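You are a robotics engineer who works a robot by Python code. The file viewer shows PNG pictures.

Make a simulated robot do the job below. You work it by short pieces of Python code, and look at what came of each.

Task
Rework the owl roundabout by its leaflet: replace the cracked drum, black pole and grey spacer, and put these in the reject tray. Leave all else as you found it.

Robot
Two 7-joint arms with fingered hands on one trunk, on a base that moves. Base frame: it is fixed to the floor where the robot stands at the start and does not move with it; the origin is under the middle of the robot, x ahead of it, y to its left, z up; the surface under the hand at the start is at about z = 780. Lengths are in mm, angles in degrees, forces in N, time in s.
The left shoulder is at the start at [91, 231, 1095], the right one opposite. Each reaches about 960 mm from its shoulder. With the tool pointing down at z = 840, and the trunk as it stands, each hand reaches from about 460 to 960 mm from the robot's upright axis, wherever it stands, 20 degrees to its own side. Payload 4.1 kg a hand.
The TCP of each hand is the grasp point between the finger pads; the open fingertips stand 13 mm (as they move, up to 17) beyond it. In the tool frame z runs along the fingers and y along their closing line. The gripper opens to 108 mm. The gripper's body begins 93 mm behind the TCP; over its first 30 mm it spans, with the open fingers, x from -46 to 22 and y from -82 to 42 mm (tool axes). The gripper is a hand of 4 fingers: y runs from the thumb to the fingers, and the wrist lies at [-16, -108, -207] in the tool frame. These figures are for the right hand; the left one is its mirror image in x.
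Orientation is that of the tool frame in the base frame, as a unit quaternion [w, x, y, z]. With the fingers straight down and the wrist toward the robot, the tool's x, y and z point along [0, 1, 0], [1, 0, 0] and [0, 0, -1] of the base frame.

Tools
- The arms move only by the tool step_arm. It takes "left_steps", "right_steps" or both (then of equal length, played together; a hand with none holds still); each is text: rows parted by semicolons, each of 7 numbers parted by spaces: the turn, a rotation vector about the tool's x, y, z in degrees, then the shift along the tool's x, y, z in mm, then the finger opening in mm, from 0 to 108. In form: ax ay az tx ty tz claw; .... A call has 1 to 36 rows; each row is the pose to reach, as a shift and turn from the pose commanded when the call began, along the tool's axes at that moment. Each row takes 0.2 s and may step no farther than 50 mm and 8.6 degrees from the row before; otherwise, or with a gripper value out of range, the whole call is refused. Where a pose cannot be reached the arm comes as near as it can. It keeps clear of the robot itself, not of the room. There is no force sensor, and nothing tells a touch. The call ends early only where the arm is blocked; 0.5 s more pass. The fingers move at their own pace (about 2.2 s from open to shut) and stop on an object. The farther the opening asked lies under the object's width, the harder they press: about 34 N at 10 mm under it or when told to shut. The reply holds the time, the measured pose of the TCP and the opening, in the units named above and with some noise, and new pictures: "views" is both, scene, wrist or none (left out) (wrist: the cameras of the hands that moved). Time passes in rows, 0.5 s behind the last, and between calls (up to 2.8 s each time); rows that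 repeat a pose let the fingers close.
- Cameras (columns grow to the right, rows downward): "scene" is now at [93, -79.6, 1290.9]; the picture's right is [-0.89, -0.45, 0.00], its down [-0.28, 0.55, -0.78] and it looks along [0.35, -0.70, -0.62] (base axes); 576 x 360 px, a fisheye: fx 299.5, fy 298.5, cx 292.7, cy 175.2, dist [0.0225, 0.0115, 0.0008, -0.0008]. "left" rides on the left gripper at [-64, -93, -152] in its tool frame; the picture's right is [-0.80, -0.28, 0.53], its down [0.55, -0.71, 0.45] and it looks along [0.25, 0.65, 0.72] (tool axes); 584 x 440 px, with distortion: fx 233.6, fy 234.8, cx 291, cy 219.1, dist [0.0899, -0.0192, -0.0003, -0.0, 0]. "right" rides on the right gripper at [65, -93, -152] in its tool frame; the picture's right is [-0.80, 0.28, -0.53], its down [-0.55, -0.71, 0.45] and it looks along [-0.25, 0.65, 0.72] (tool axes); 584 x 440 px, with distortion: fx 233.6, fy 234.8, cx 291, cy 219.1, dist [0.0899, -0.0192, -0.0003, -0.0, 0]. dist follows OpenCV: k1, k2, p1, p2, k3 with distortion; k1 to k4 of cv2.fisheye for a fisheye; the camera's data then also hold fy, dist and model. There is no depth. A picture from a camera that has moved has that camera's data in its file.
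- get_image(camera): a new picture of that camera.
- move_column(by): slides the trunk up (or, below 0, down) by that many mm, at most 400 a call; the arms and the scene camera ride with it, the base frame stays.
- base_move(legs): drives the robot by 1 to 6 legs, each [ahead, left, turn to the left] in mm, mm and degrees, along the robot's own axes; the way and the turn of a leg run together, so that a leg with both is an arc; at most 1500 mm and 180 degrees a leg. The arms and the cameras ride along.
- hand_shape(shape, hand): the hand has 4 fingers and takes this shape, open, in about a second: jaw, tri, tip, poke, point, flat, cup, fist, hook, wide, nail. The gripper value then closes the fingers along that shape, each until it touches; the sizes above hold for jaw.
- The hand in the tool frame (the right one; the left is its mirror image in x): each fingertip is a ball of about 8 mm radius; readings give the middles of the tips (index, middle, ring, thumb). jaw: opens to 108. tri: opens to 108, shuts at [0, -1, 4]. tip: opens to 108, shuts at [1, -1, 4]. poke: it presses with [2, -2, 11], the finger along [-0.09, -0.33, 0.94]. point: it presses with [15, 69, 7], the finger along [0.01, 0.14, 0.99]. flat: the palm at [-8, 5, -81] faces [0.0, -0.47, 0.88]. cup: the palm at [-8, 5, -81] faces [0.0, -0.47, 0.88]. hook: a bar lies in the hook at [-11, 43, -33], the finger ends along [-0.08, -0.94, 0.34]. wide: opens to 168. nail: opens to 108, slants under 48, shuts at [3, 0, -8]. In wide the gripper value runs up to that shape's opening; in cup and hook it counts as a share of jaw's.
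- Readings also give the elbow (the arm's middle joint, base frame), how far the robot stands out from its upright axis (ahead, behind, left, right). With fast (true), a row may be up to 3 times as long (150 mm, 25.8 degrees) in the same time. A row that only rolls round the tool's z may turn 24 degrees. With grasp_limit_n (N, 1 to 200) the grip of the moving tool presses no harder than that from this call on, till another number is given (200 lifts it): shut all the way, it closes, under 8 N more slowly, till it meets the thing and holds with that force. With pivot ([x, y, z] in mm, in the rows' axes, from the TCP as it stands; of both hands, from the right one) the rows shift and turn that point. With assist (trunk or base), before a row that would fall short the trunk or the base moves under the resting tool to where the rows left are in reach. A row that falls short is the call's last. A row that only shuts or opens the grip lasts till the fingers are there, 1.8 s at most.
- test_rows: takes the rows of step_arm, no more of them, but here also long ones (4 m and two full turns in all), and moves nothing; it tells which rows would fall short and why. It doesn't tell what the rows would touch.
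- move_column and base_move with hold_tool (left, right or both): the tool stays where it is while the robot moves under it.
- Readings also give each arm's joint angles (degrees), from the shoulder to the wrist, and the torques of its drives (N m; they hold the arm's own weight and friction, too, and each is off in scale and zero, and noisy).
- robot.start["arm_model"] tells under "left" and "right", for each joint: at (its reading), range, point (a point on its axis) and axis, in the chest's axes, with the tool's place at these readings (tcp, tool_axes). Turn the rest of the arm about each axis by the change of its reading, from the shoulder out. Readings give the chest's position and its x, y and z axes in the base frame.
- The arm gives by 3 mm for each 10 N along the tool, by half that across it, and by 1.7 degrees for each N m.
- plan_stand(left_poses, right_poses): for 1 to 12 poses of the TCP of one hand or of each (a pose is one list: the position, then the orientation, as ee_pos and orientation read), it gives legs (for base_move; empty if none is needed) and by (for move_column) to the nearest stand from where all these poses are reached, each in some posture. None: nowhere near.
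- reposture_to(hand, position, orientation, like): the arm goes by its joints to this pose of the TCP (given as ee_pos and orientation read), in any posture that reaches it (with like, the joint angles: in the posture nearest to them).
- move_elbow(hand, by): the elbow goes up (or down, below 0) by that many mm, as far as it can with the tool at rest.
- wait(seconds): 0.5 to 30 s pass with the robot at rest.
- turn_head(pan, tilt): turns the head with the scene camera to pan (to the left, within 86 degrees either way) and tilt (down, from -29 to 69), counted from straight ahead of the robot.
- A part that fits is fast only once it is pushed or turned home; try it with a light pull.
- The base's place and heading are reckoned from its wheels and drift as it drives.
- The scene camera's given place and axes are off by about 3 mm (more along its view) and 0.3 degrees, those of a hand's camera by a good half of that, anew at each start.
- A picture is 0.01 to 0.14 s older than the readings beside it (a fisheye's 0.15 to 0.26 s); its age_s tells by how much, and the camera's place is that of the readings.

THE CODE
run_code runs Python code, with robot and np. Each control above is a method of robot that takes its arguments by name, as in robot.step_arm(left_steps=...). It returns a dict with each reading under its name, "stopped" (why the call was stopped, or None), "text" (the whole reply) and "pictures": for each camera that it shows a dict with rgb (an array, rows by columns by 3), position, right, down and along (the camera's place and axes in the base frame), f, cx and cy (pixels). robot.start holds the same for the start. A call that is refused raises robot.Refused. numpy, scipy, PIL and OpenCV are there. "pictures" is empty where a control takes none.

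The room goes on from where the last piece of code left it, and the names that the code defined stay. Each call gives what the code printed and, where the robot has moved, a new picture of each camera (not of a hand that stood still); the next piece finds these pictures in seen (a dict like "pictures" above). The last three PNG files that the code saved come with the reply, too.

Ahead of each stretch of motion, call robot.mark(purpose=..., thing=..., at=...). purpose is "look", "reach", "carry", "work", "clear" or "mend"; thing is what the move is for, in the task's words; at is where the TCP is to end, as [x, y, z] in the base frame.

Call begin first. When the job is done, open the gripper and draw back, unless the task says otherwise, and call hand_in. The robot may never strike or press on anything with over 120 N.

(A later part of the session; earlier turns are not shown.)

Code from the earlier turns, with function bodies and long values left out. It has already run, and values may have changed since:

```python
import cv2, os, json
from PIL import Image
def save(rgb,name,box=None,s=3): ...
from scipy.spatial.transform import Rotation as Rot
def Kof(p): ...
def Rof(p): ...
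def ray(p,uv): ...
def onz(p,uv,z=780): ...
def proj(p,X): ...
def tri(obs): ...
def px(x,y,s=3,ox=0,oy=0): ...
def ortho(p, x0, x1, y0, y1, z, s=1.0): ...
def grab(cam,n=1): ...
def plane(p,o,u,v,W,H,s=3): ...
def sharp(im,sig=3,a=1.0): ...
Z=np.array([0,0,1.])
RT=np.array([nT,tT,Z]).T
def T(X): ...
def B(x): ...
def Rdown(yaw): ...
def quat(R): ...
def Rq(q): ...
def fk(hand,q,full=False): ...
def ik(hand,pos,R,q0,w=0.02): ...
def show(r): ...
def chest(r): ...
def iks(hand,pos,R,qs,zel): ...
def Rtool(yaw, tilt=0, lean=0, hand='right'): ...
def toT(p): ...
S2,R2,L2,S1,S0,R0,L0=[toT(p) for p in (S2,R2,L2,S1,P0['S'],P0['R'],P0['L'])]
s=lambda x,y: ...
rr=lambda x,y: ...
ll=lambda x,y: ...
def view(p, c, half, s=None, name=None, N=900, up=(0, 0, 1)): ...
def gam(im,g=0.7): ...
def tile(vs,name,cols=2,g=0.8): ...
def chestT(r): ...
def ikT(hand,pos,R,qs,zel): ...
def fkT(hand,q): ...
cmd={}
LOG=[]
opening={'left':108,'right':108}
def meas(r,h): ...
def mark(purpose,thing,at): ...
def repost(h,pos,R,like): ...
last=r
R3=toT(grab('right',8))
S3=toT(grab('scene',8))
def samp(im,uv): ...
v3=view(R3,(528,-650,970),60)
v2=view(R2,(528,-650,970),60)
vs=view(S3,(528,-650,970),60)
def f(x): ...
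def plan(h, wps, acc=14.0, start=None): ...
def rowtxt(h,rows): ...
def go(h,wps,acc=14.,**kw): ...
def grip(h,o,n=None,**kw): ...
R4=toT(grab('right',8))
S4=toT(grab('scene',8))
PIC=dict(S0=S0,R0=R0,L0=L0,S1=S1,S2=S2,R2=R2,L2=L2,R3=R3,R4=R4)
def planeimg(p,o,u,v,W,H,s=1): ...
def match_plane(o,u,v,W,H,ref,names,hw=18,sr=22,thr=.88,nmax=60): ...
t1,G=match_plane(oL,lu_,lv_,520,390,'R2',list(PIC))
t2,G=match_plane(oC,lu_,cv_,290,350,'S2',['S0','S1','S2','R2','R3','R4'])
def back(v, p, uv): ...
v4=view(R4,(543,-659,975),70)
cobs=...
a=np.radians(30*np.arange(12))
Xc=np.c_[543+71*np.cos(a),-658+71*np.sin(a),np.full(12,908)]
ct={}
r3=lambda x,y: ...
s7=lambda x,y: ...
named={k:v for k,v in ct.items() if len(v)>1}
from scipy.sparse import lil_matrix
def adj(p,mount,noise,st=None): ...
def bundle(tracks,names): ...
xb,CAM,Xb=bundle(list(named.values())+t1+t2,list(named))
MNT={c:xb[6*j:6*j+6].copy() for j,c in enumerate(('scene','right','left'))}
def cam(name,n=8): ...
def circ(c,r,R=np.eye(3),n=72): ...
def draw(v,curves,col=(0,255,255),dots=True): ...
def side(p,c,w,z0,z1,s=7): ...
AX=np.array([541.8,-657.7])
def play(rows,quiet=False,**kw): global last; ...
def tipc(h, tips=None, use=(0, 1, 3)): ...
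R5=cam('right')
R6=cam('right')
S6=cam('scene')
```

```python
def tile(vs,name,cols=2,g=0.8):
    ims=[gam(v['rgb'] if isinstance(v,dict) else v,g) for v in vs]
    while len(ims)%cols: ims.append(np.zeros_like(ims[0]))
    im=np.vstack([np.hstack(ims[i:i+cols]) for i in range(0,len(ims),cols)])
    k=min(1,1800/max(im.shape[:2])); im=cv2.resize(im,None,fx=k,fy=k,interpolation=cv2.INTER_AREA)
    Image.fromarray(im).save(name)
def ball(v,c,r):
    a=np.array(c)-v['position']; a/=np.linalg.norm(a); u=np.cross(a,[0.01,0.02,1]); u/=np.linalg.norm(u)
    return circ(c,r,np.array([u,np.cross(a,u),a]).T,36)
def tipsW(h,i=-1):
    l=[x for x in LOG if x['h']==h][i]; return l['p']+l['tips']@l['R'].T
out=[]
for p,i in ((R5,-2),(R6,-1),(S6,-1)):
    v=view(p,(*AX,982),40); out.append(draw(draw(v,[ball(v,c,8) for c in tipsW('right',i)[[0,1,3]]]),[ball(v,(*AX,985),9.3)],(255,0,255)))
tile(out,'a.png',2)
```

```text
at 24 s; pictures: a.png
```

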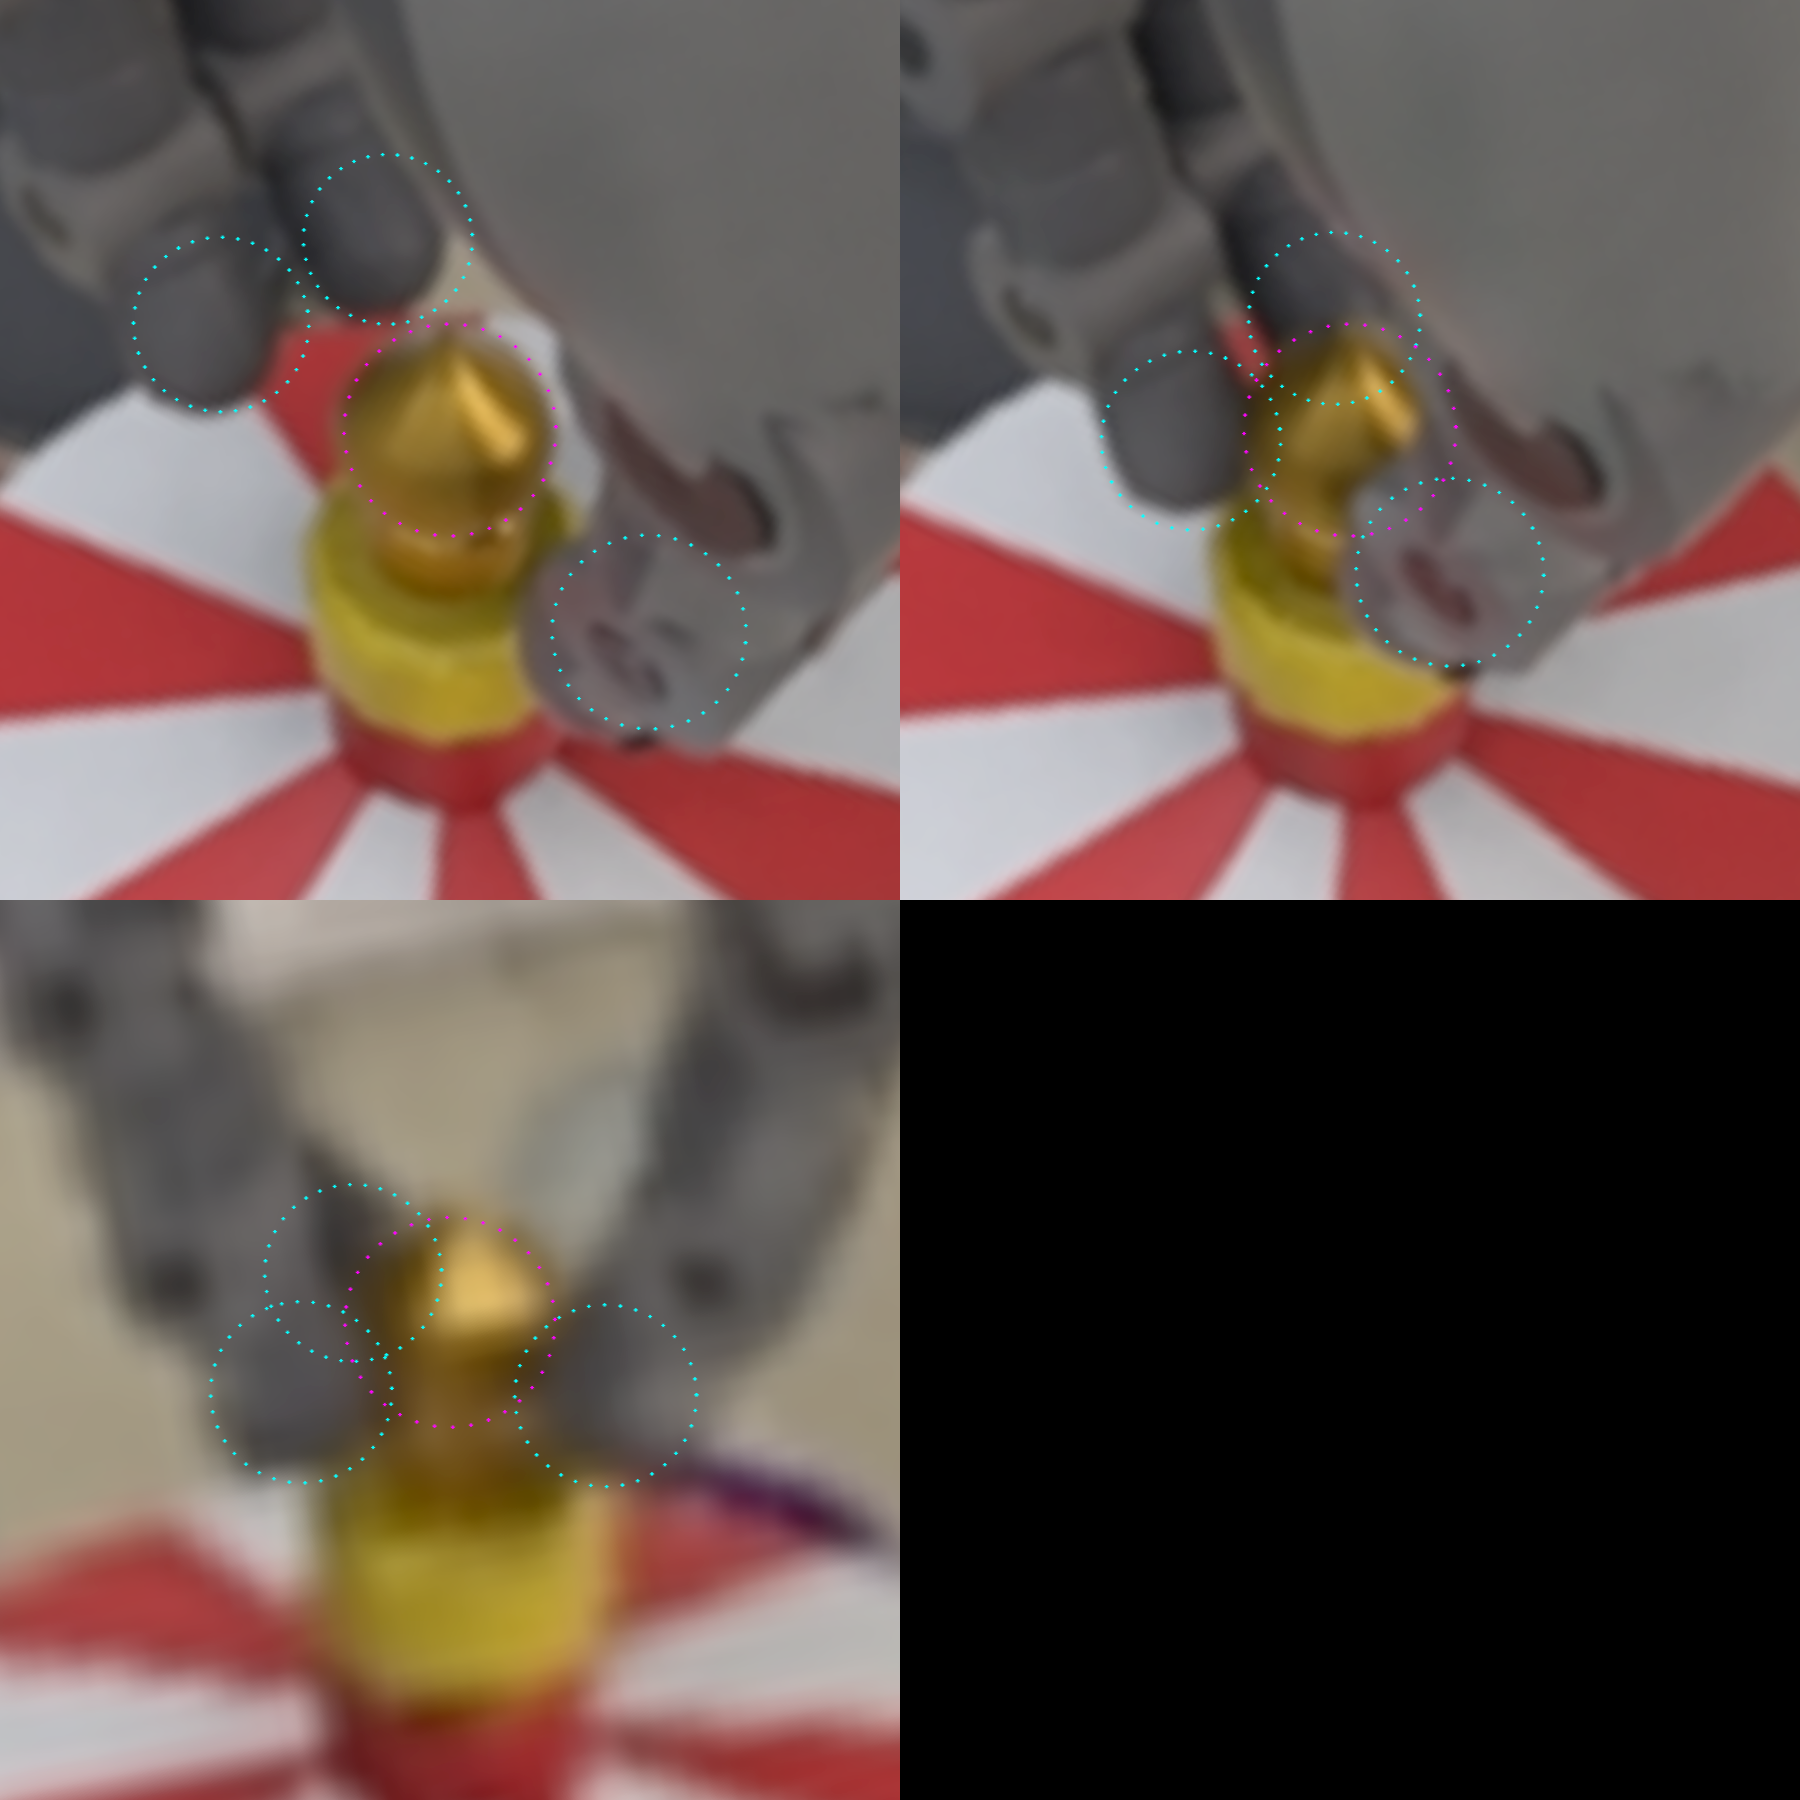

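```python
def relmount(p,h,r):
    pp,R=meas(r,h); return R.T@(p['position']-pp),R.T@Rof(p)
NOM={'right':relmount(toT(robot.get_image(camera='right')['pictures']['right']),'right',last),'left':relmount(toT(robot.get_image(camera='left')['pictures']['left']),'left',last)}
print([np.round(v,3).tolist() for v in NOM['right']],[np.round(v,3).tolist() for v in NOM['left']])
def cam(name,n=8,usecmd=True):
    p=toT(grab(name,n))
    if name in cmd and usecmd:
        pp,R=cmd[name]; p['position']=pp+R@NOM[name][0]; p['right'],p['down'],p['along']=(R@NOM[name][1]).T
        p['tcp']=(pp.copy(),R.copy())
    if name=='scene' and SFIX is not None:
        q=dict(SFIX); q['rgb']=p['rgb']; return q
    return adj(p,MNT[name],np.zeros(6))
SFIX=CAM['S2']
G={'finial':dict(p=cmd['right'][0].copy(),R=cmd['right'][1].copy(),tips=last['right_fingertips'])}
R6=cam('right')
mark('work','finial',(540.5,-657.6,993))
go('right',[dict(p=(540.5,-657.6,993),v=2)]); print(tipc('right'))
R7=cam('right'); S7=cam('scene')
tile([view(R6,(*AX,930),90),view(R7,(*AX,930),90),view(S6,(*AX,890),130),view(S7,(*AX,890),130)],'a.png',2)
```

```text
[[64.943, -92.772, -152.1], [[-0.797, -0.55, -0.25], [0.283, -0.706, 0.649], [-0.534, 0.446, 0.718]]] [[-64.369, -92.95, -150.273], [[-0.799, 0.548, 0.248], [-0.283, -0.706, 0.649], [0.531, 0.449, 0.719]]]
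right rows 4 cmd [ 540.5 -657.6  993. ] err [-0.3 -0.3 -1.9] [0.0, 0.0, -0.01] open 8.9 tips [[9.9, 9.3, 3.9], [-10.5, 13.0, 4.0], [-26.7, -4.9, -71.0], [-0.2, -13.7, 3.1]] 
   q [57.8, 72.5, -42.4, 127.7, 77.8, -67.7, 28.4] tq [18.77, 10.34, 11.6, -1.06, -1.87, 1.13, 0.09] elb [ 249.2 -994.8 1115.3] t 24.8
(array([ 2.1, -1.1]), np.float64(6.711053414114332), np.float64(-3.6666666666666665))
at 25 s; pictures: scene, right, a.png
```

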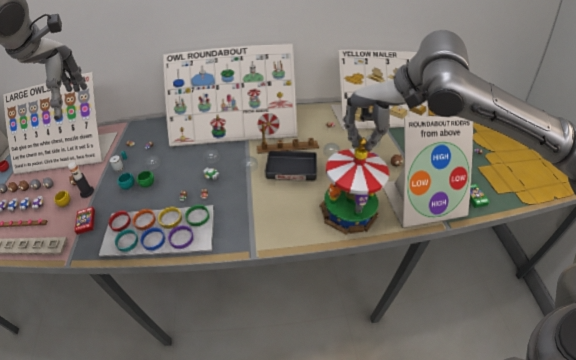

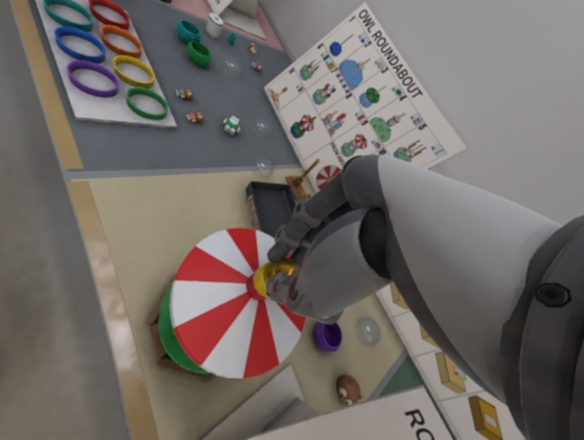

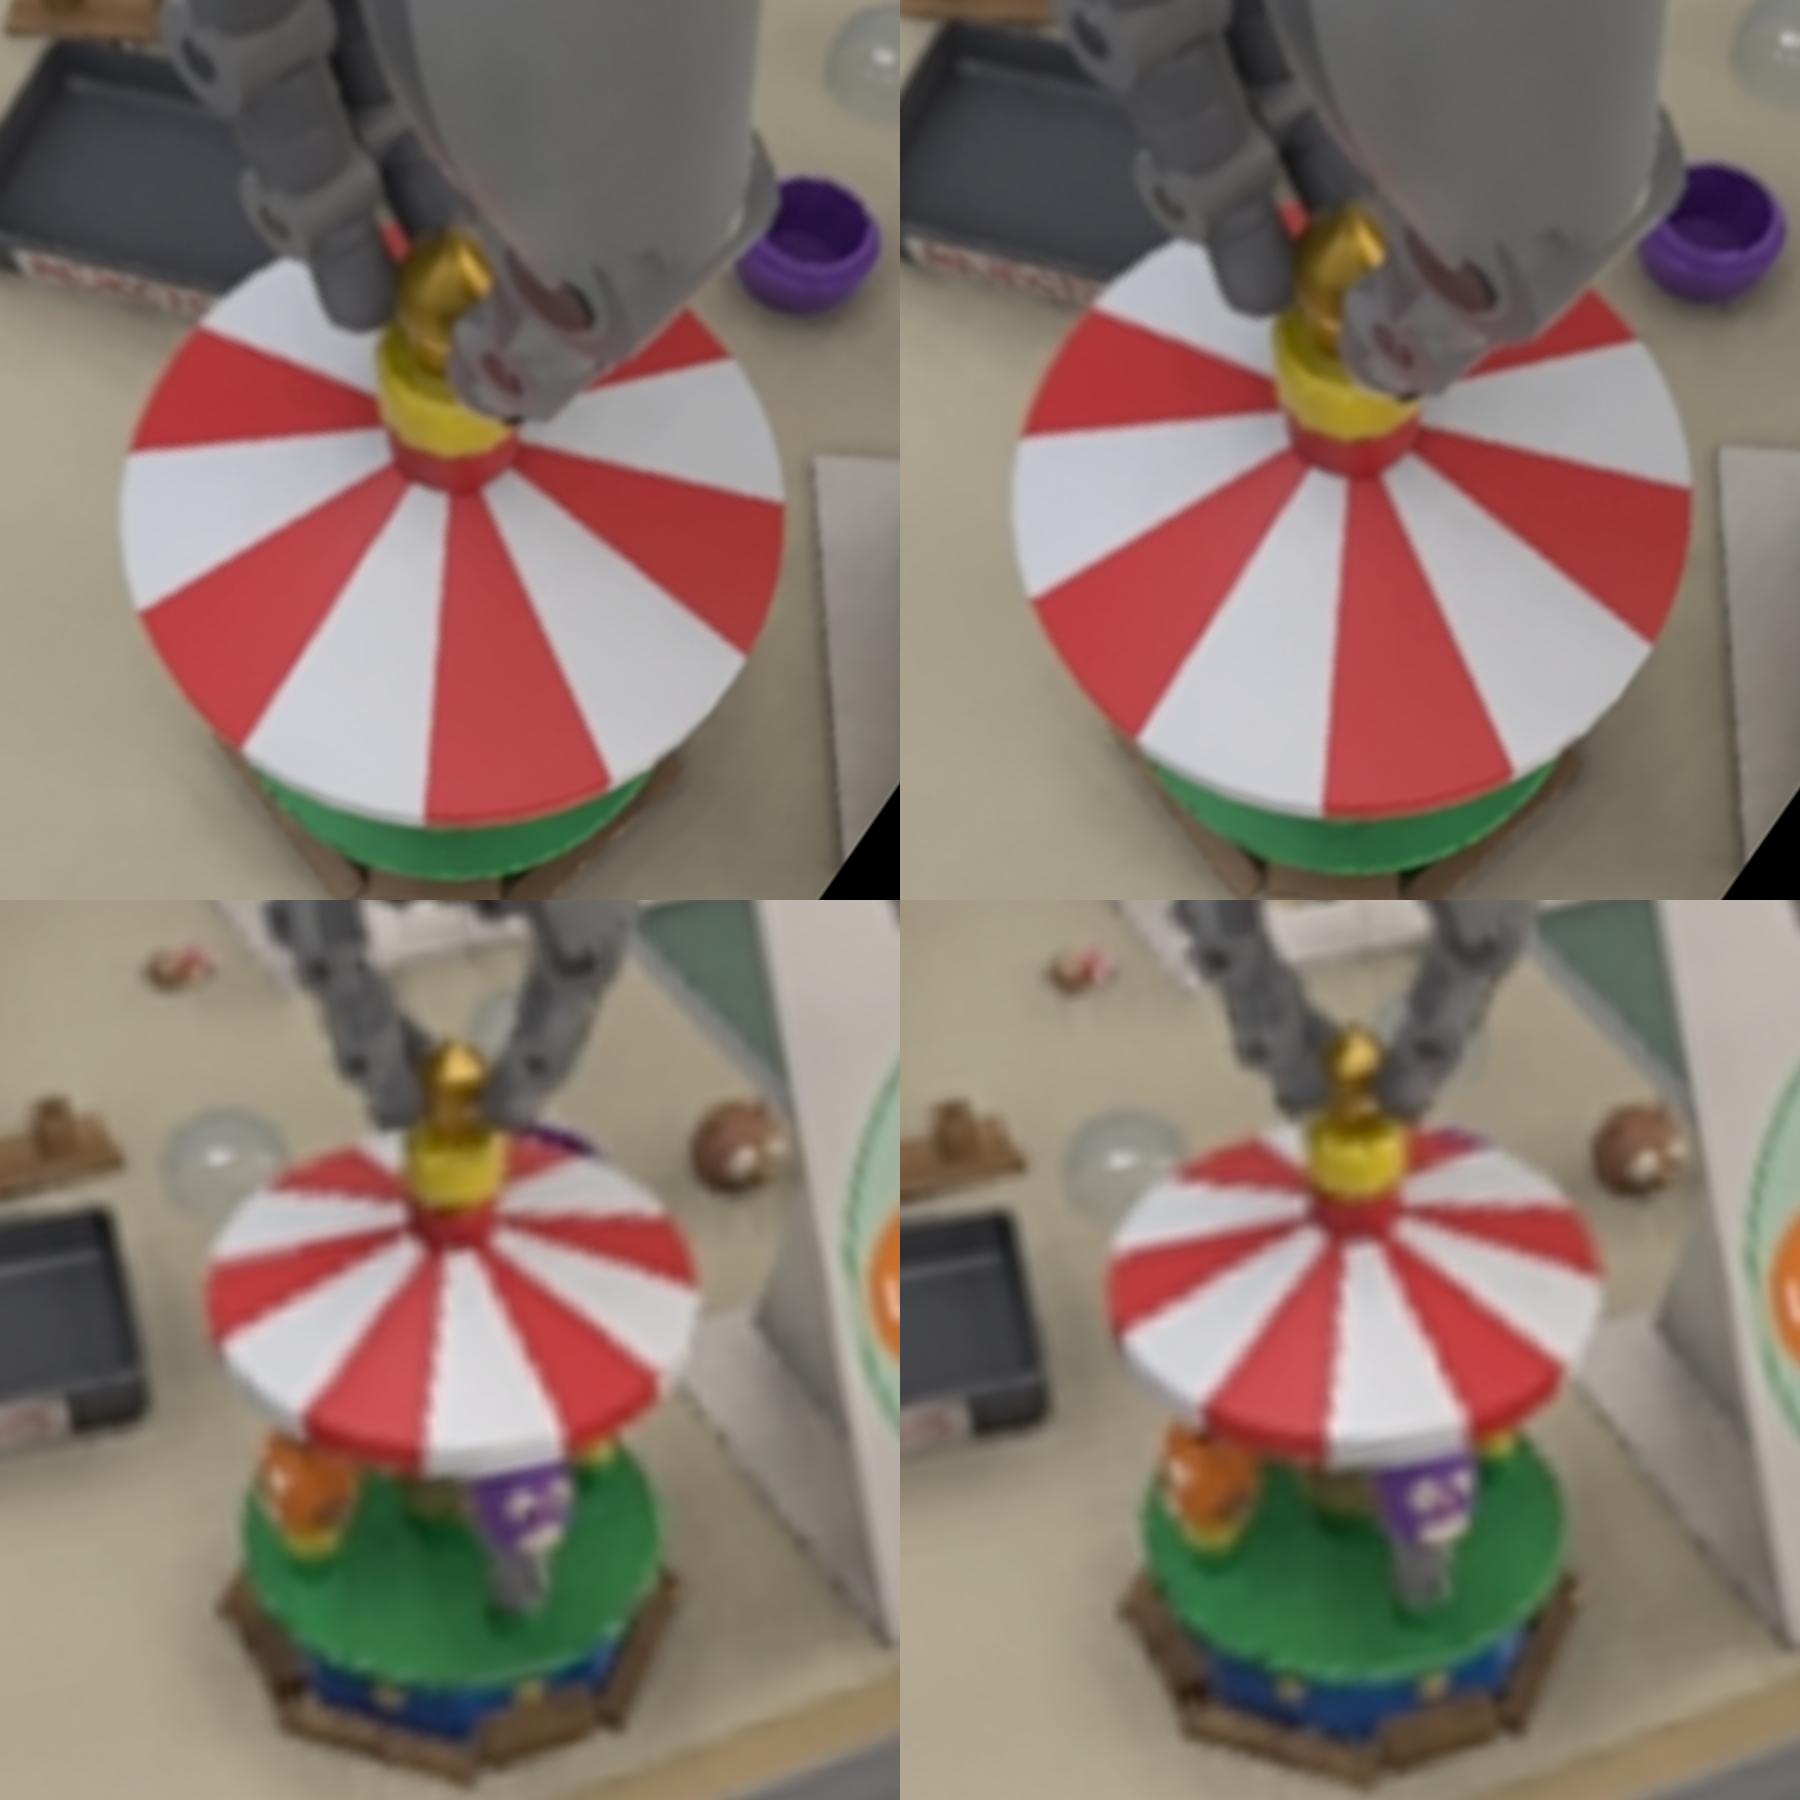

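```python
mark('work','finial',(540.5,-657.6,986.5))
go('right',[dict(p=(540.5,-657.6,986.5),v=2.5)]); print(tipc('right'))
R8=cam('right'); S8=cam('scene')
tile([view(R6,(*AX,930),90),view(R8,(*AX,930),90),view(S6,(*AX,890),130),view(S8,(*AX,890),130)],'a.png',2)
# side views of the hand, in its own y-z plane, for a simple shape model
def handside(p,pose,x,s=5):
    pp,R=pose; im=gam(planeimg(p,pp+R@np.array([x,90,-200]),-R[:,1],R[:,2],230,220,s),.7).copy()
    for y in range(-140,91,10):
        for z in range(-200,20,10): cv2.circle(im,(int((90-y)*s),int((z+200)*s)),2 if (y%50==0 and z%50==0) else 1,(255,255,0) if (y%50==0 and z%50==0) else (0,255,255),-1)
    return im
def sc(p): q=dict(SFIX); q['rgb']=p['rgb']; return q
tile([handside(sc(S3),(np.array([527,-650,1088.]),Rtool(40)),9,4),handside(sc(S4),(np.array([543,-659,1028.]),Rtool(40)),9,4),handside(S8,cmd['right'],9,4)],'b.png',2,g=1)
```

```text
right rows 3 cmd [ 540.5 -657.6  986.5] err [-0.4 -0.4 -0.3] [0.07, -0.15, -0.01] open 9.0 tips [[10.7, 9.0, 4.2], [-8.9, 13.2, 4.2], [-26.7, -4.9, -71.0], [-0.2, -15.8, 3.4]] 
   q [57.3, 72.3, -42.7, 127.6, 77.1, -67.3, 28.3] tq [17.58, 9.46, 9.7, -1.38, -1.76, 0.63, 0.05] elb [ 249.3 -998.4 1114.2] t 26.0
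(array([ 0.7, -1.5]), np.float64(7.45583730298052), np.float64(-3.9333333333333336))
at 26 s; pictures: scene, right, a.png, b.png
```

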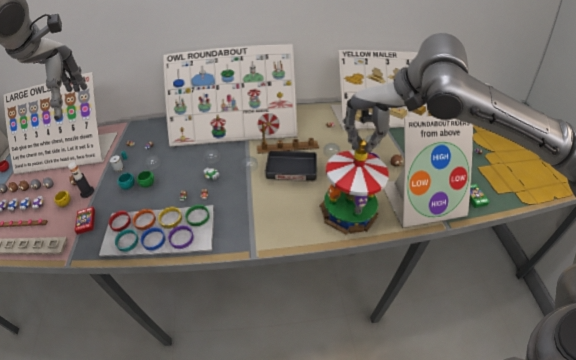

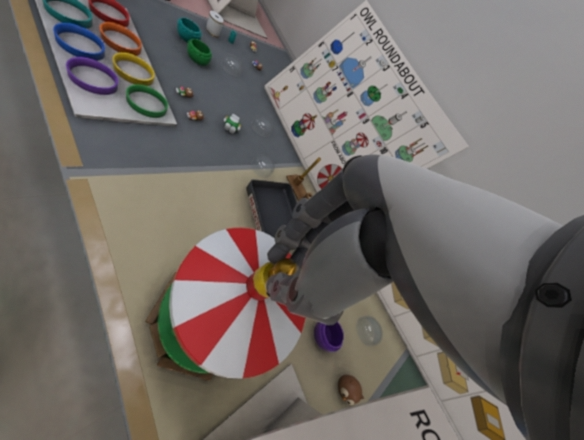

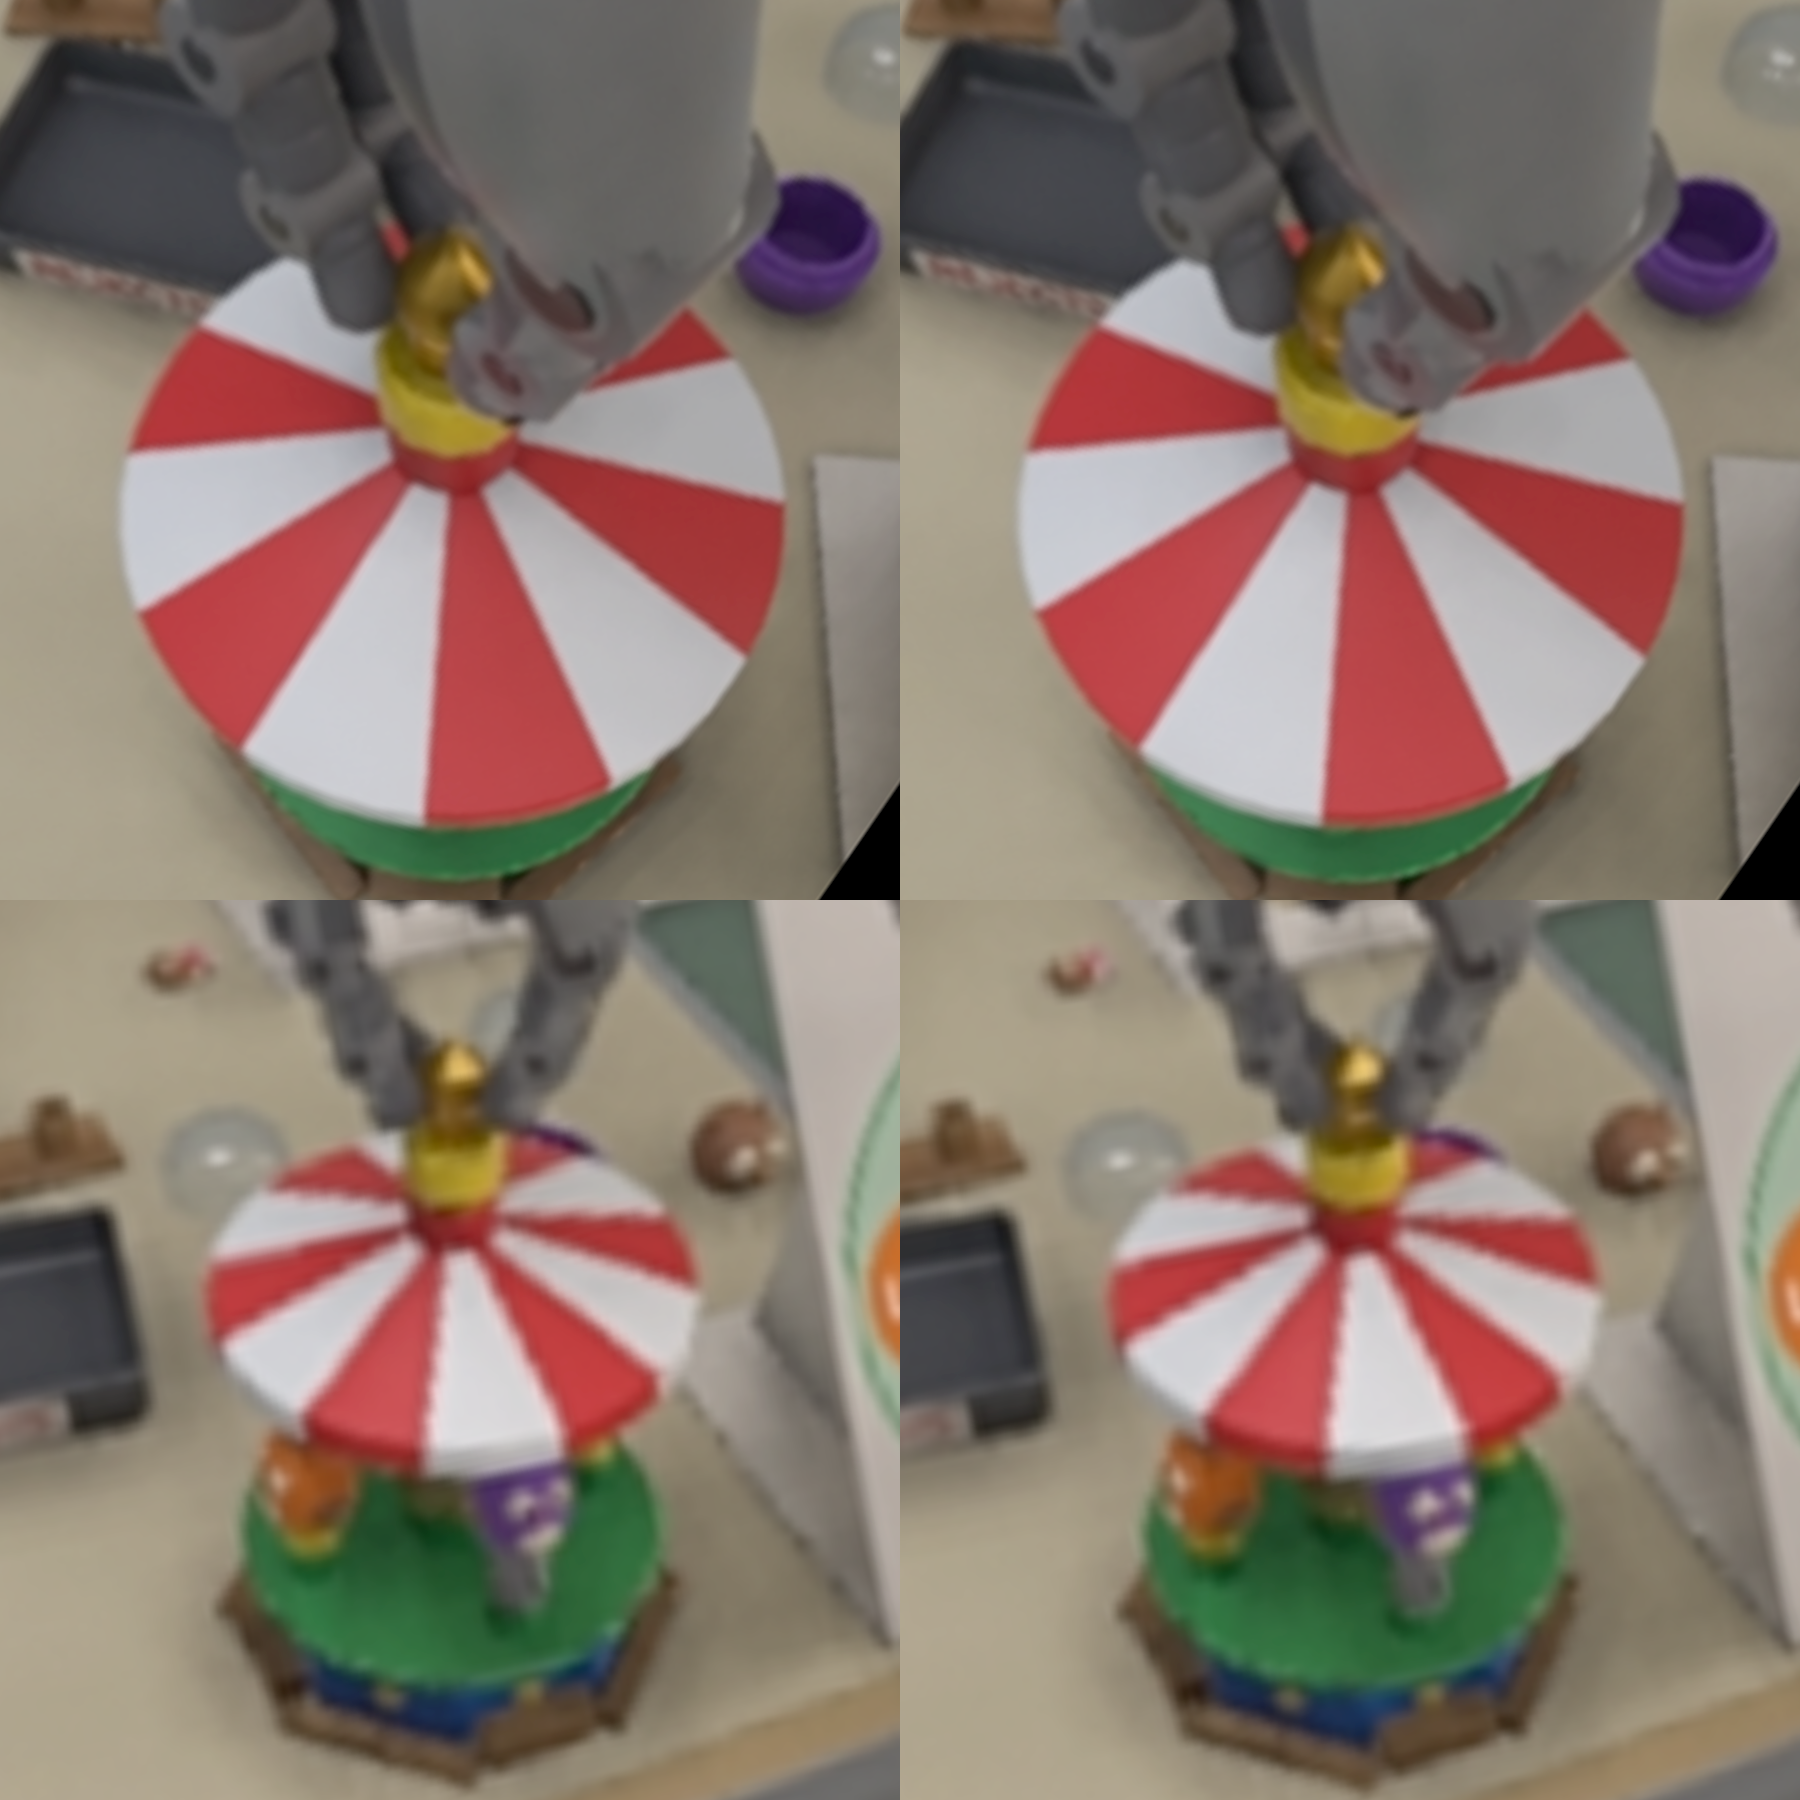

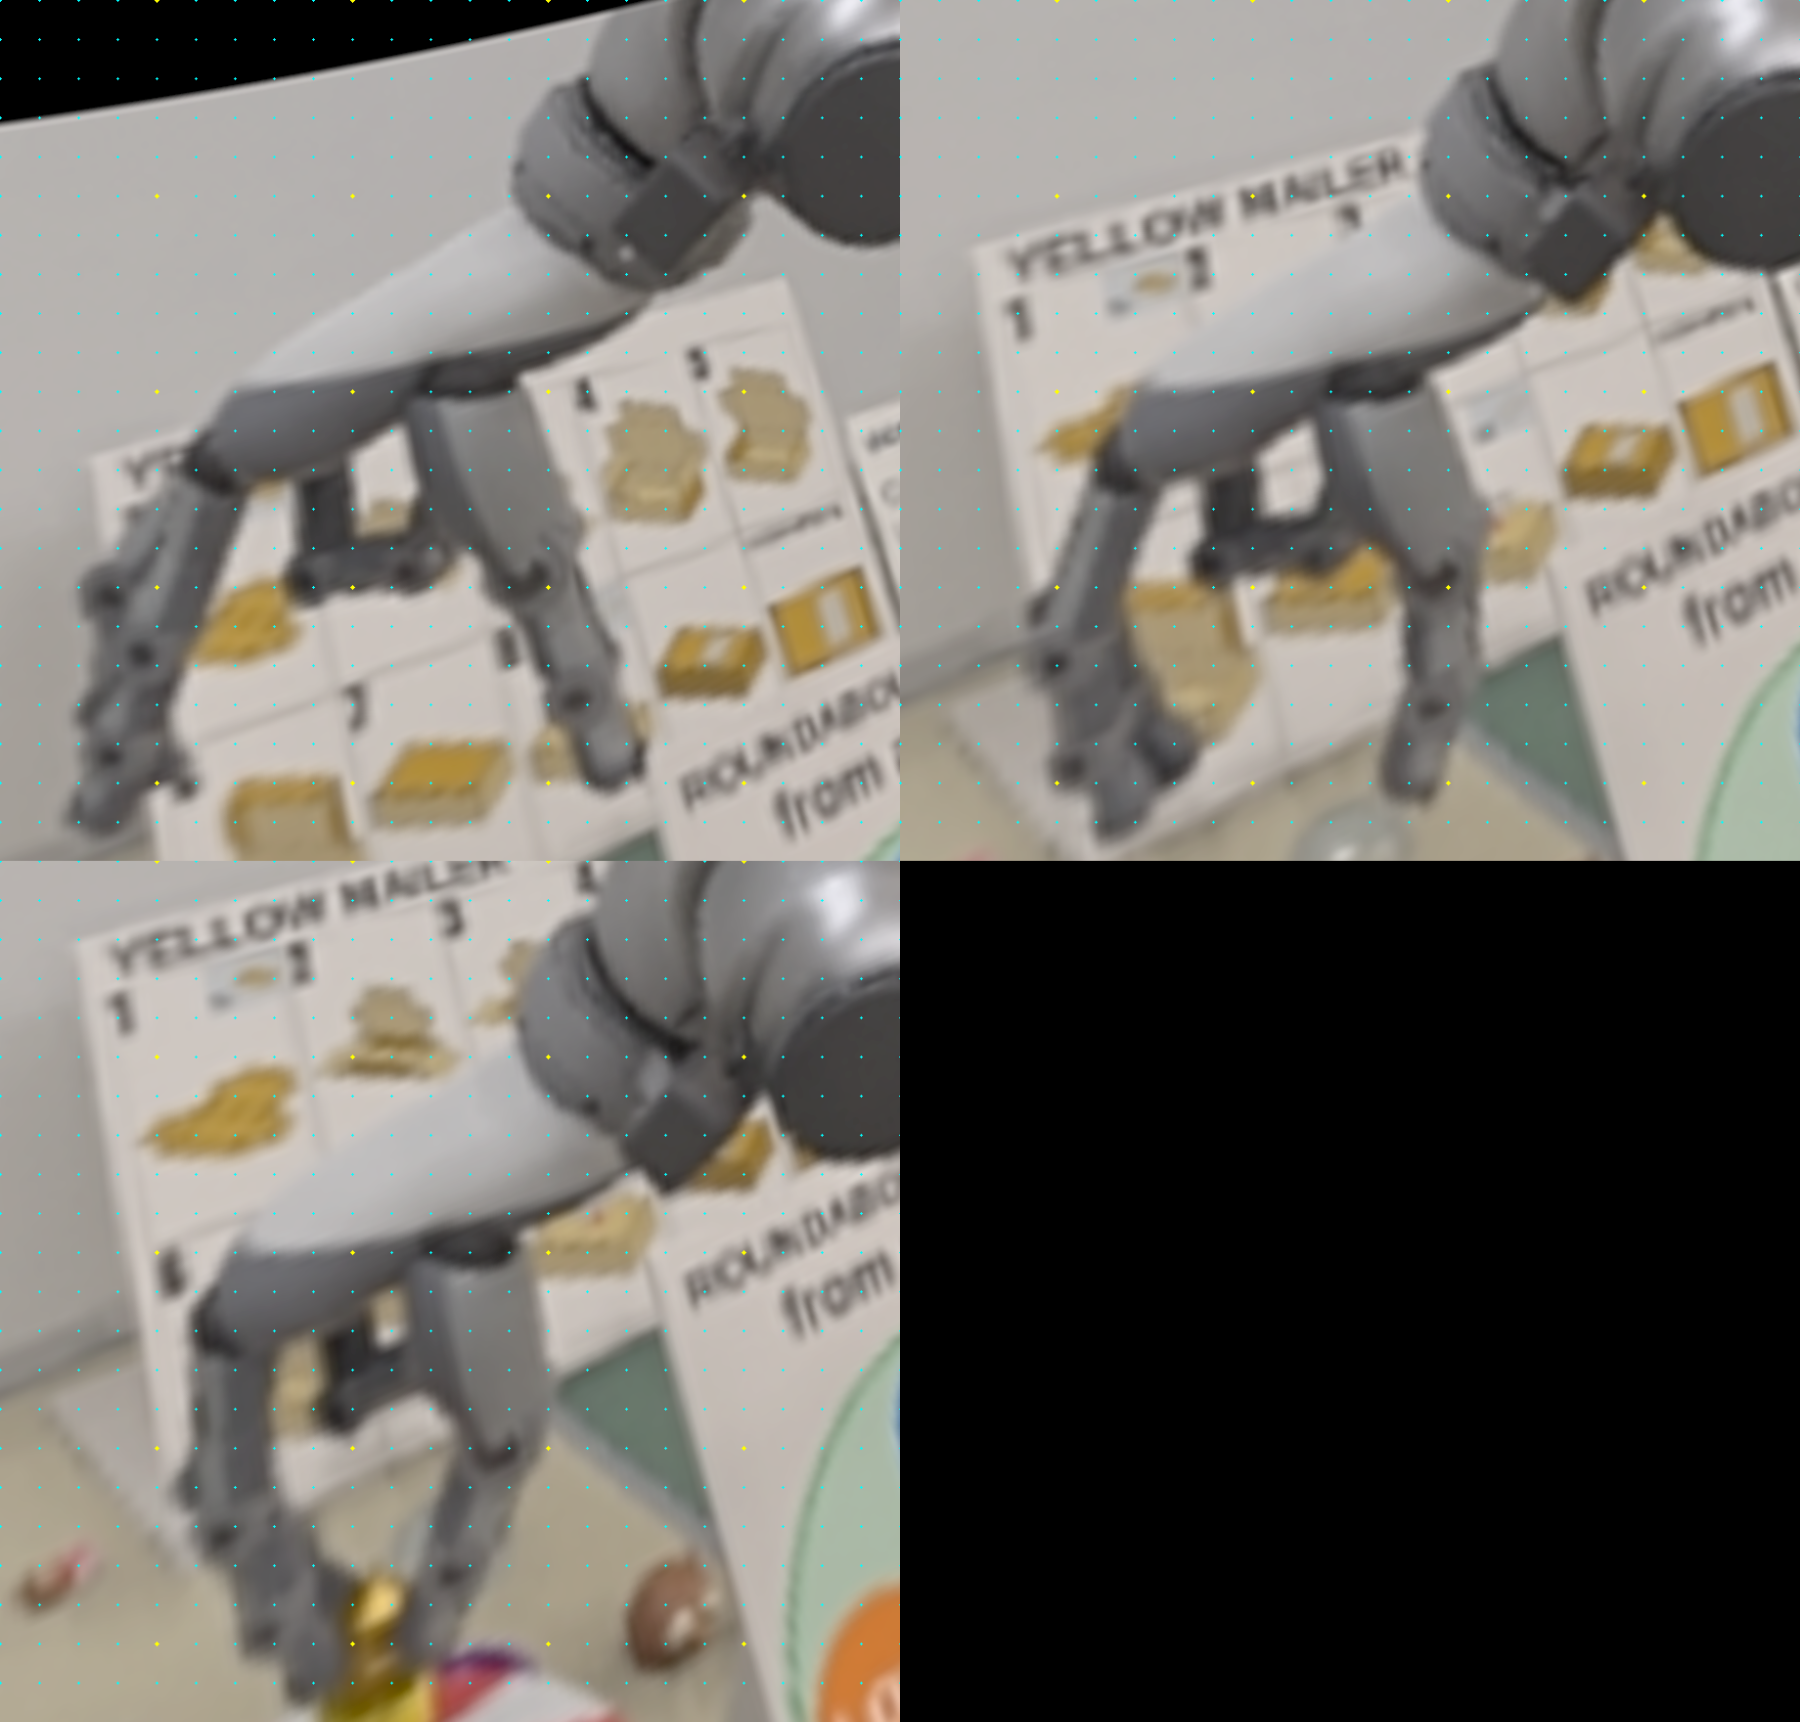

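```python
def handmodel(h,o,shape='tri'):
    # spheres (x,y,z,r,label) in the tool frame
    I=lambda a,b,c: np.array([np.interp(o,[12,48,108],[a[j],b[j],c[j]]) for j in range(len(a))])
    ty=o/2+8
    S=[];N=[]
    def cap(a,b,ra,rb,nm):
        a=np.array(a,float);b=np.array(b,float);n=max(2,int(np.linalg.norm(b-a)/5)+1)
        for u in np.linspace(0,1,n): S.append(np.r_[a+(b-a)*u,ra+(rb-ra)*u]); N.append(nm)
    pip=I((29,-35),(45,-38),(49,-41)); dip=I((20,-11),(41,-12),(57,-16))
    xs={'tri':(9.5,-9.5),'tip':(1 if o<20 else np.interp(o,[20,108],[1,9]),),'jaw':(9.5,-9.5,-28)}[shape]
    for j,xk in enumerate((12,-11,-33)):
        nm=('index','middle','ring')[j]; mcp=(xk,29,-88)
        if j<len(xs):
            x=xs[j]; P_=(xk*.45+x*.55,*pip); D=(xk*.2+x*.8,*dip)
            cap(mcp,P_,10.5,10.5,nm); cap(P_,D,10,9.5,nm); cap(D,(x,min(ty,62),3.8),8,7.5,nm+'tip')
        else:
            x=xk*.85; cap(mcp,(x,22,-42),10.5,10.5,nm); cap((x,22,-42),(x,-3,-43),10,9.5,nm); cap((x,-3,-43),(x,-8,-62),8,7.5,nm)
    tm=I((-40,-52),(-50,-55),(-49,-56)); ti=I((-25,-18),(-45,-19),(-56,-21)); tx=np.interp(o,[0,108],[0.5,-7.5])
    cap((4,-32,-100),(1,*tm),18,15,'thumb'); cap((1,*tm),(tx*.6,*ti),12,11,'thumb'); cap((tx*.6,*ti),(tx,-min(ty,61),3),10,9,'thumbtip')
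    for x in (10,-13,-36):
        cap((x,26,-94),(-16+(x+13)*.6,-62,-137),15,24,'palm')
    cap((-16,-66,-152),(-16,-108,-207),38,45,'wrist'); cap((68,-101,-161),(10,-100,-185),24,14,'camera')
    S=np.array(S)
    if h=='left': S[:,0]*=-1
    return S,np.array(N)
def handW(h,p,R,o,shape='tri'):
    S,N=handmodel(h,o,shape); return np.c_[np.array(p)+S[:,:3]@R.T,S[:,3]],N
def hh(A,B_):
    D=np.linalg.norm(A[0][:,None,:3]-B_[0][None,:,:3],axis=2)-A[0][:,None,3]-B_[0][None,:,3]
    i,j=np.unravel_index(D.argmin(),D.shape); return round(D[i,j],1),str(A[1][i]),str(B_[1][j])
def dcyl(X,c,r,z0,z1):
    a=np.hypot(X[:,0]-c[0],X[:,1]-c[1])-r; b=np.maximum(z0-X[:,2],X[:,2]-z1)
    return np.hypot(np.maximum(a,0),np.maximum(b,0))+np.minimum(np.maximum(a,b),0)-X[:,3]
def dcone(X):
    return np.min([dcyl(X,AX,r,908,938-(r-12)*21/56.5) for r in np.linspace(12,68.5,30)],0)
HR=handW('right',*cmd['right'],12)
for tilt in (35,45,55):
  for yaw in (10,20,30,40):
    R=Rtool(yaw,tilt,hand='left'); p=np.array([*AX,934.5])-R@np.array([-1,0,3.5])
    H=handW('left',p,R,68,'tip'); d=dcone(H[0]); m=np.array(['tip' not in n for n in H[1]])
    print(tilt,yaw,hh(H,HR),'canopy',round(d[m].min(),1),H[1][m][d[m].argmin()],round(d[~m].min(),1),'hub',round(dcyl(H[0],AX,13.5,938,967).min(),1))
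qL=np.array(last['left_joint angles'])
Rh=Rtool(25,45,hand='left')
for q0 in ([70,50,-50,90,-100,80,-120],[70,50,-50,90,80,-80,60]):
  for zel in (1050,1150):
    for p in ((542,-658,936),(490,-545,985),(470,-480,1060)):
        q,e=ikT('left',p,Rh,q0,zel); print(p,q,round(e,1),fkT('left',q)[2][3])
q1,e=ikT('left',(490,-470,1075),Rh,[70,50,-50,90,80,-80,60],1150); print(q1)
a,b=fkT('left',qL)[0],fkT('left',q1)[0]
for u in np.linspace(0,1,11):
    p,R,pts=fkT('left',qL+(q1-qL)*u); w=np.clip((p-a)@(b-a)/((b-a)@(b-a)),0,1); print(round(u,1),p,np.round(R[:,2],2).tolist(),round(np.linalg.norm(p-a-w*(b-a))))
```

```text
35 10 (np.float64(0.2), 'palm', 'index') canopy 15.2 thumb -4.3 hub 12.0
35 20 (np.float64(-3.1), 'camera', 'camera') canopy 15.2 thumb -4.3 hub 12.0
35 30 (np.float64(-5.2), 'camera', 'camera') canopy 15.2 thumb -4.3 hub 12.0
35 40 (np.float64(-0.0), 'camera', 'camera') canopy 15.2 thumb -4.3 hub 12.0
45 10 (np.float64(14.8), 'index', 'index') canopy 12.6 thumb -5.1 hub 17.0
45 20 (np.float64(14.8), 'index', 'index') canopy 12.6 thumb -5.1 hub 17.0
45 30 (np.float64(6.0), 'camera', 'camera') canopy 12.6 thumb -5.1 hub 17.0
45 40 (np.float64(1.3), 'camera', 'camera') canopy 12.6 thumb -5.1 hub 17.0
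55 10 (np.float64(23.9), 'index', 'index') canopy 4.5 ring -5.8 hub 20.7
55 20 (np.float64(23.4), 'index', 'index') canopy 4.5 ring -5.8 hub 20.7
55 30 (np.float64(23.7), 'index', 'index') canopy 4.5 ring -5.8 hub 20.7
55 40 (np.float64(21.4), 'camera', 'camera') canopy 4.5 ring -5.8 hub 20.7
(542, -658, 936) [  76.8   14.2  -60.9   98.9 -155.4   87.4  -49.9] 0.0 [ 414.8 -228.1 1048.3]
(490, -545, 985) [  72.1   27.6  -51.9  122.1 -149.1   98.9  -51.6] 0.0 [ 408.6 -131.4 1048.3]
(470, -480, 1060) [  69.5   31.4  -34.3  129.7 -140.6  108.9  -60.9] 0.0 [ 400.5  -98.  1048.3]
(542, -658, 936) [  92.1   17.5  -77.    97.1 -144.2   78.6  -33.7] 0.0 [ 423.5 -238.7 1148.3]
(490, -545, 985) [  86.7   33.2  -67.1  121.1 -141.2   89.7  -36.1] 0.0 [ 417.2 -127.7 1148.3]
(470, -480, 1060) [  82.6   41.7  -50.2  128.8 -132.    96.8  -45.8] 0.0 [ 399.2  -66.2 1148.3]
(542, -658, 936) [ 78.1  15.4 -81.3 108.2  20.4 -87.4 152.1] 0.0 [ 415.1 -223.4 1048.3]
(490, -545, 985) [ 73.4  29.3 -74.6 132.6  21.9 -98.8 149.8] 0.0 [ 407.4 -125.3 1048.3]
(470, -480, 1060) [  70.3   34.   -57.3  143.2   31.7 -108.5  141.4] 0.0 [ 397.7  -88.8 1048.3]
(542, -658, 936) [ 93.2  18.6 -95.6 109.8  28.2 -78.7 168.5] 0.0 [ 424.  -232.  1148.3]
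(490, -545, 985) [ 88.   34.6 -88.4 133.8  27.  -89.8 164.9] 0.0 [ 415.6 -120.3 1148.3]
(470, -480, 1060) [ 82.3  43.1 -69.7 144.   36.5 -97.6 153.8] 1.9 [ 396.6  -59.1 1139. ]
[ 82.6  46.  -67.5 142.1  38.8 -94.2 150.7]
0.0 [ 595.8  -81.1 1123.1] [0.0, -0.0, -1.0] 0
0.1 [ 594.1 -235.3 1148.6] [0.05, -0.57, -0.82] 58
0.2 [ 565.6 -353.  1207.8] [0.01, -0.95, -0.32] 124
0.3 [ 539.8 -419.3 1276.4] [0.08, -0.97, 0.25] 196
0.4 [ 534.1 -445.2 1324.5] [0.37, -0.73, 0.58] 246
0.5 [ 544.4 -454.  1334.5] [0.74, -0.46, 0.5] 259
0.6 [ 554.8 -462.8 1308.1] [0.93, -0.34, 0.09] 237
0.7 [ 553.7 -475.7 1258.9] [0.85, -0.38, -0.36] 192
0.8 [ 540.1 -486.9 1199.8] [0.59, -0.5, -0.64] 135
0.9 [ 518.  -487.7 1136.9] [0.36, -0.6, -0.71] 70
1.0 [ 490. -470. 1075.] [0.3, -0.64, -0.71] 0
at 26 s; pictures: none, as the robot has not moved
```

```python
mark('reach','canopy (to hold the roundabout down)',(542,-658,936))
r=robot.hand_shape(shape='tip',hand='left'); print(r['left_fingertips'],r['left_opening'])
pl=np.mean([[601.4,-82.9,1126.1],[600.7,-81.7,1125.3],[600.8,-81.9,1125.4],meas(last,'left')[0],meas(r,'left')[0]],0)
Rl=Rot.from_matrix([meas(last,'left')[1],meas(r,'left')[1],RT.T@Rq(np.array([-0.001,0.731,0.682,0.001]))]).mean().as_matrix()
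cmd['left']=(pl,Rl); last=r; print(pl,np.round(Rl,4).tolist())
Rh=Rtool(18,50,hand='left'); zh=Rh[:,2].copy(); zh[2]=0; zh/=np.linalg.norm(zh)
ph=np.array([*AX,950.])-Rh@np.array([-1,0,3.5])
rows=plan('left',[dict(p=ph-zh*110+[0,0,25],R=Rh,o=68,v=45,b=70),dict(p=ph,v=18)])
print(len(rows),[hh(handW('left',p,R,68,'tip'),HR)[0] for p,R,o in rows[-9:]],[round(dcone(handW('left',p,R,68,'tip')[0]).min(),1) for p,R,o in rows[-9:]])
t=robot.test_rows(left_steps=rowtxt('left',rows)); print(t['text'])
```

```text
[[-0.3, 61.1, 2.5], [9.8, -3.5, -49.4], [26.5, -8.0, -55.7], [6.4, -60.8, 2.9]] 104.4
[ 600.8  -82.1 1125.5] [[-0.1397, 0.9902, -0.0005], [0.9902, 0.1397, 0.0028], [0.0028, -0.0001, -1.0]]
18 [np.float64(182.4), np.float64(147.1), np.float64(108.6), np.float64(71.9), np.float64(43.4), np.float64(30.7), np.float64(25.4), np.float64(17.6), np.float64(12.4)] [np.float64(170.9), np.float64(131.1), np.float64(93.5), np.float64(58.6), np.float64(36.0), np.float64(24.5), np.float64(16.9), np.float64(10.9), np.float64(9.1)]
every row is in reach
left fingertips at the last pose, as now bent (base frame): [[453.0, -749.0, 950.0], [383.0, -710.0, 976.0], [378.0, -694.0, 967.0], [331.0, -757.0, 945.0]]
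at 27 s; pictures: scene, left
```

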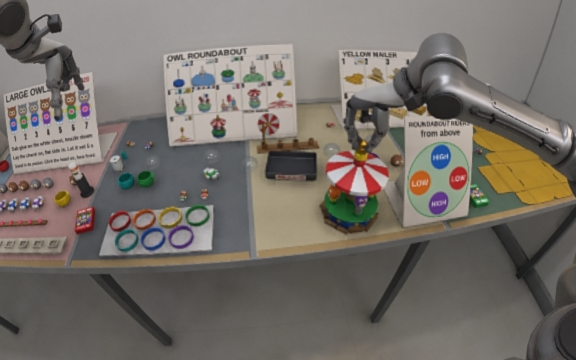

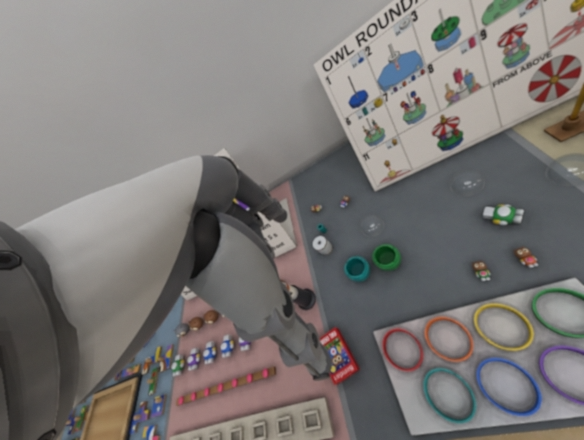

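```python
Rh0=Rtool(18,50,hand='left')
for sgn in (1,-1):
    Rc=Rot.from_rotvec(sgn*np.radians(3)*zh).as_matrix()@Rh0
    if (Rc@[0,-42,0])[2]>0: Rh=Rc
ph=np.array([*AX,946.5])-Rh@np.array([2,0,2.7])
print([ph+Rh@t for t in ([0,42,2.6],[4.3,-42,2.8])])
rows=plan('left',[dict(p=ph-zh*110+[0,0,25],R=Rh,o=68,v=45,b=70),dict(p=ph,v=18)])
r=play({'left':rows})
L9=cam('left'); S9=cam('scene'); R9=cam('right')
out=[]
for p in (L9,R9,S9):
    v=view(p,(*AX,950),90); out.append(draw(draw(v,[ball(v,ph+Rh@np.array(c),8) for c in np.array(last['left_fingertips'])[[0,3]]]),[ball(v,(*AX,985),9.3),circ((*AX,917),68.5),circ((*AX,938),12)],(255,0,255)))
tile(out,'a.png',2)
```

```text
[array([ 582.1, -645.9,  945.9]), array([ 501.4, -669.4,  946.9])]
left rows 18 cmd [ 541.7 -656.9  949.8] err [-1.2 -0.1  0.7] [-0.26, 0.12, -0.14] open 69.4 tips [[0.1, 41.0, 4.4], [10.3, -4.1, -51.3], [27.2, -8.7, -60.6], [4.5, -41.8, 2.8]] 
   q [80.9, 21.2, -65.5, 101.9, -148.8, 74.3, -44.6] tq [21.93, 3.6, 8.88, 1.27, -0.46, -0.33, 0.16] elb [ 421.8 -194.2 1089. ] t 31.8
at 32 s; pictures: scene, left, a.png
```

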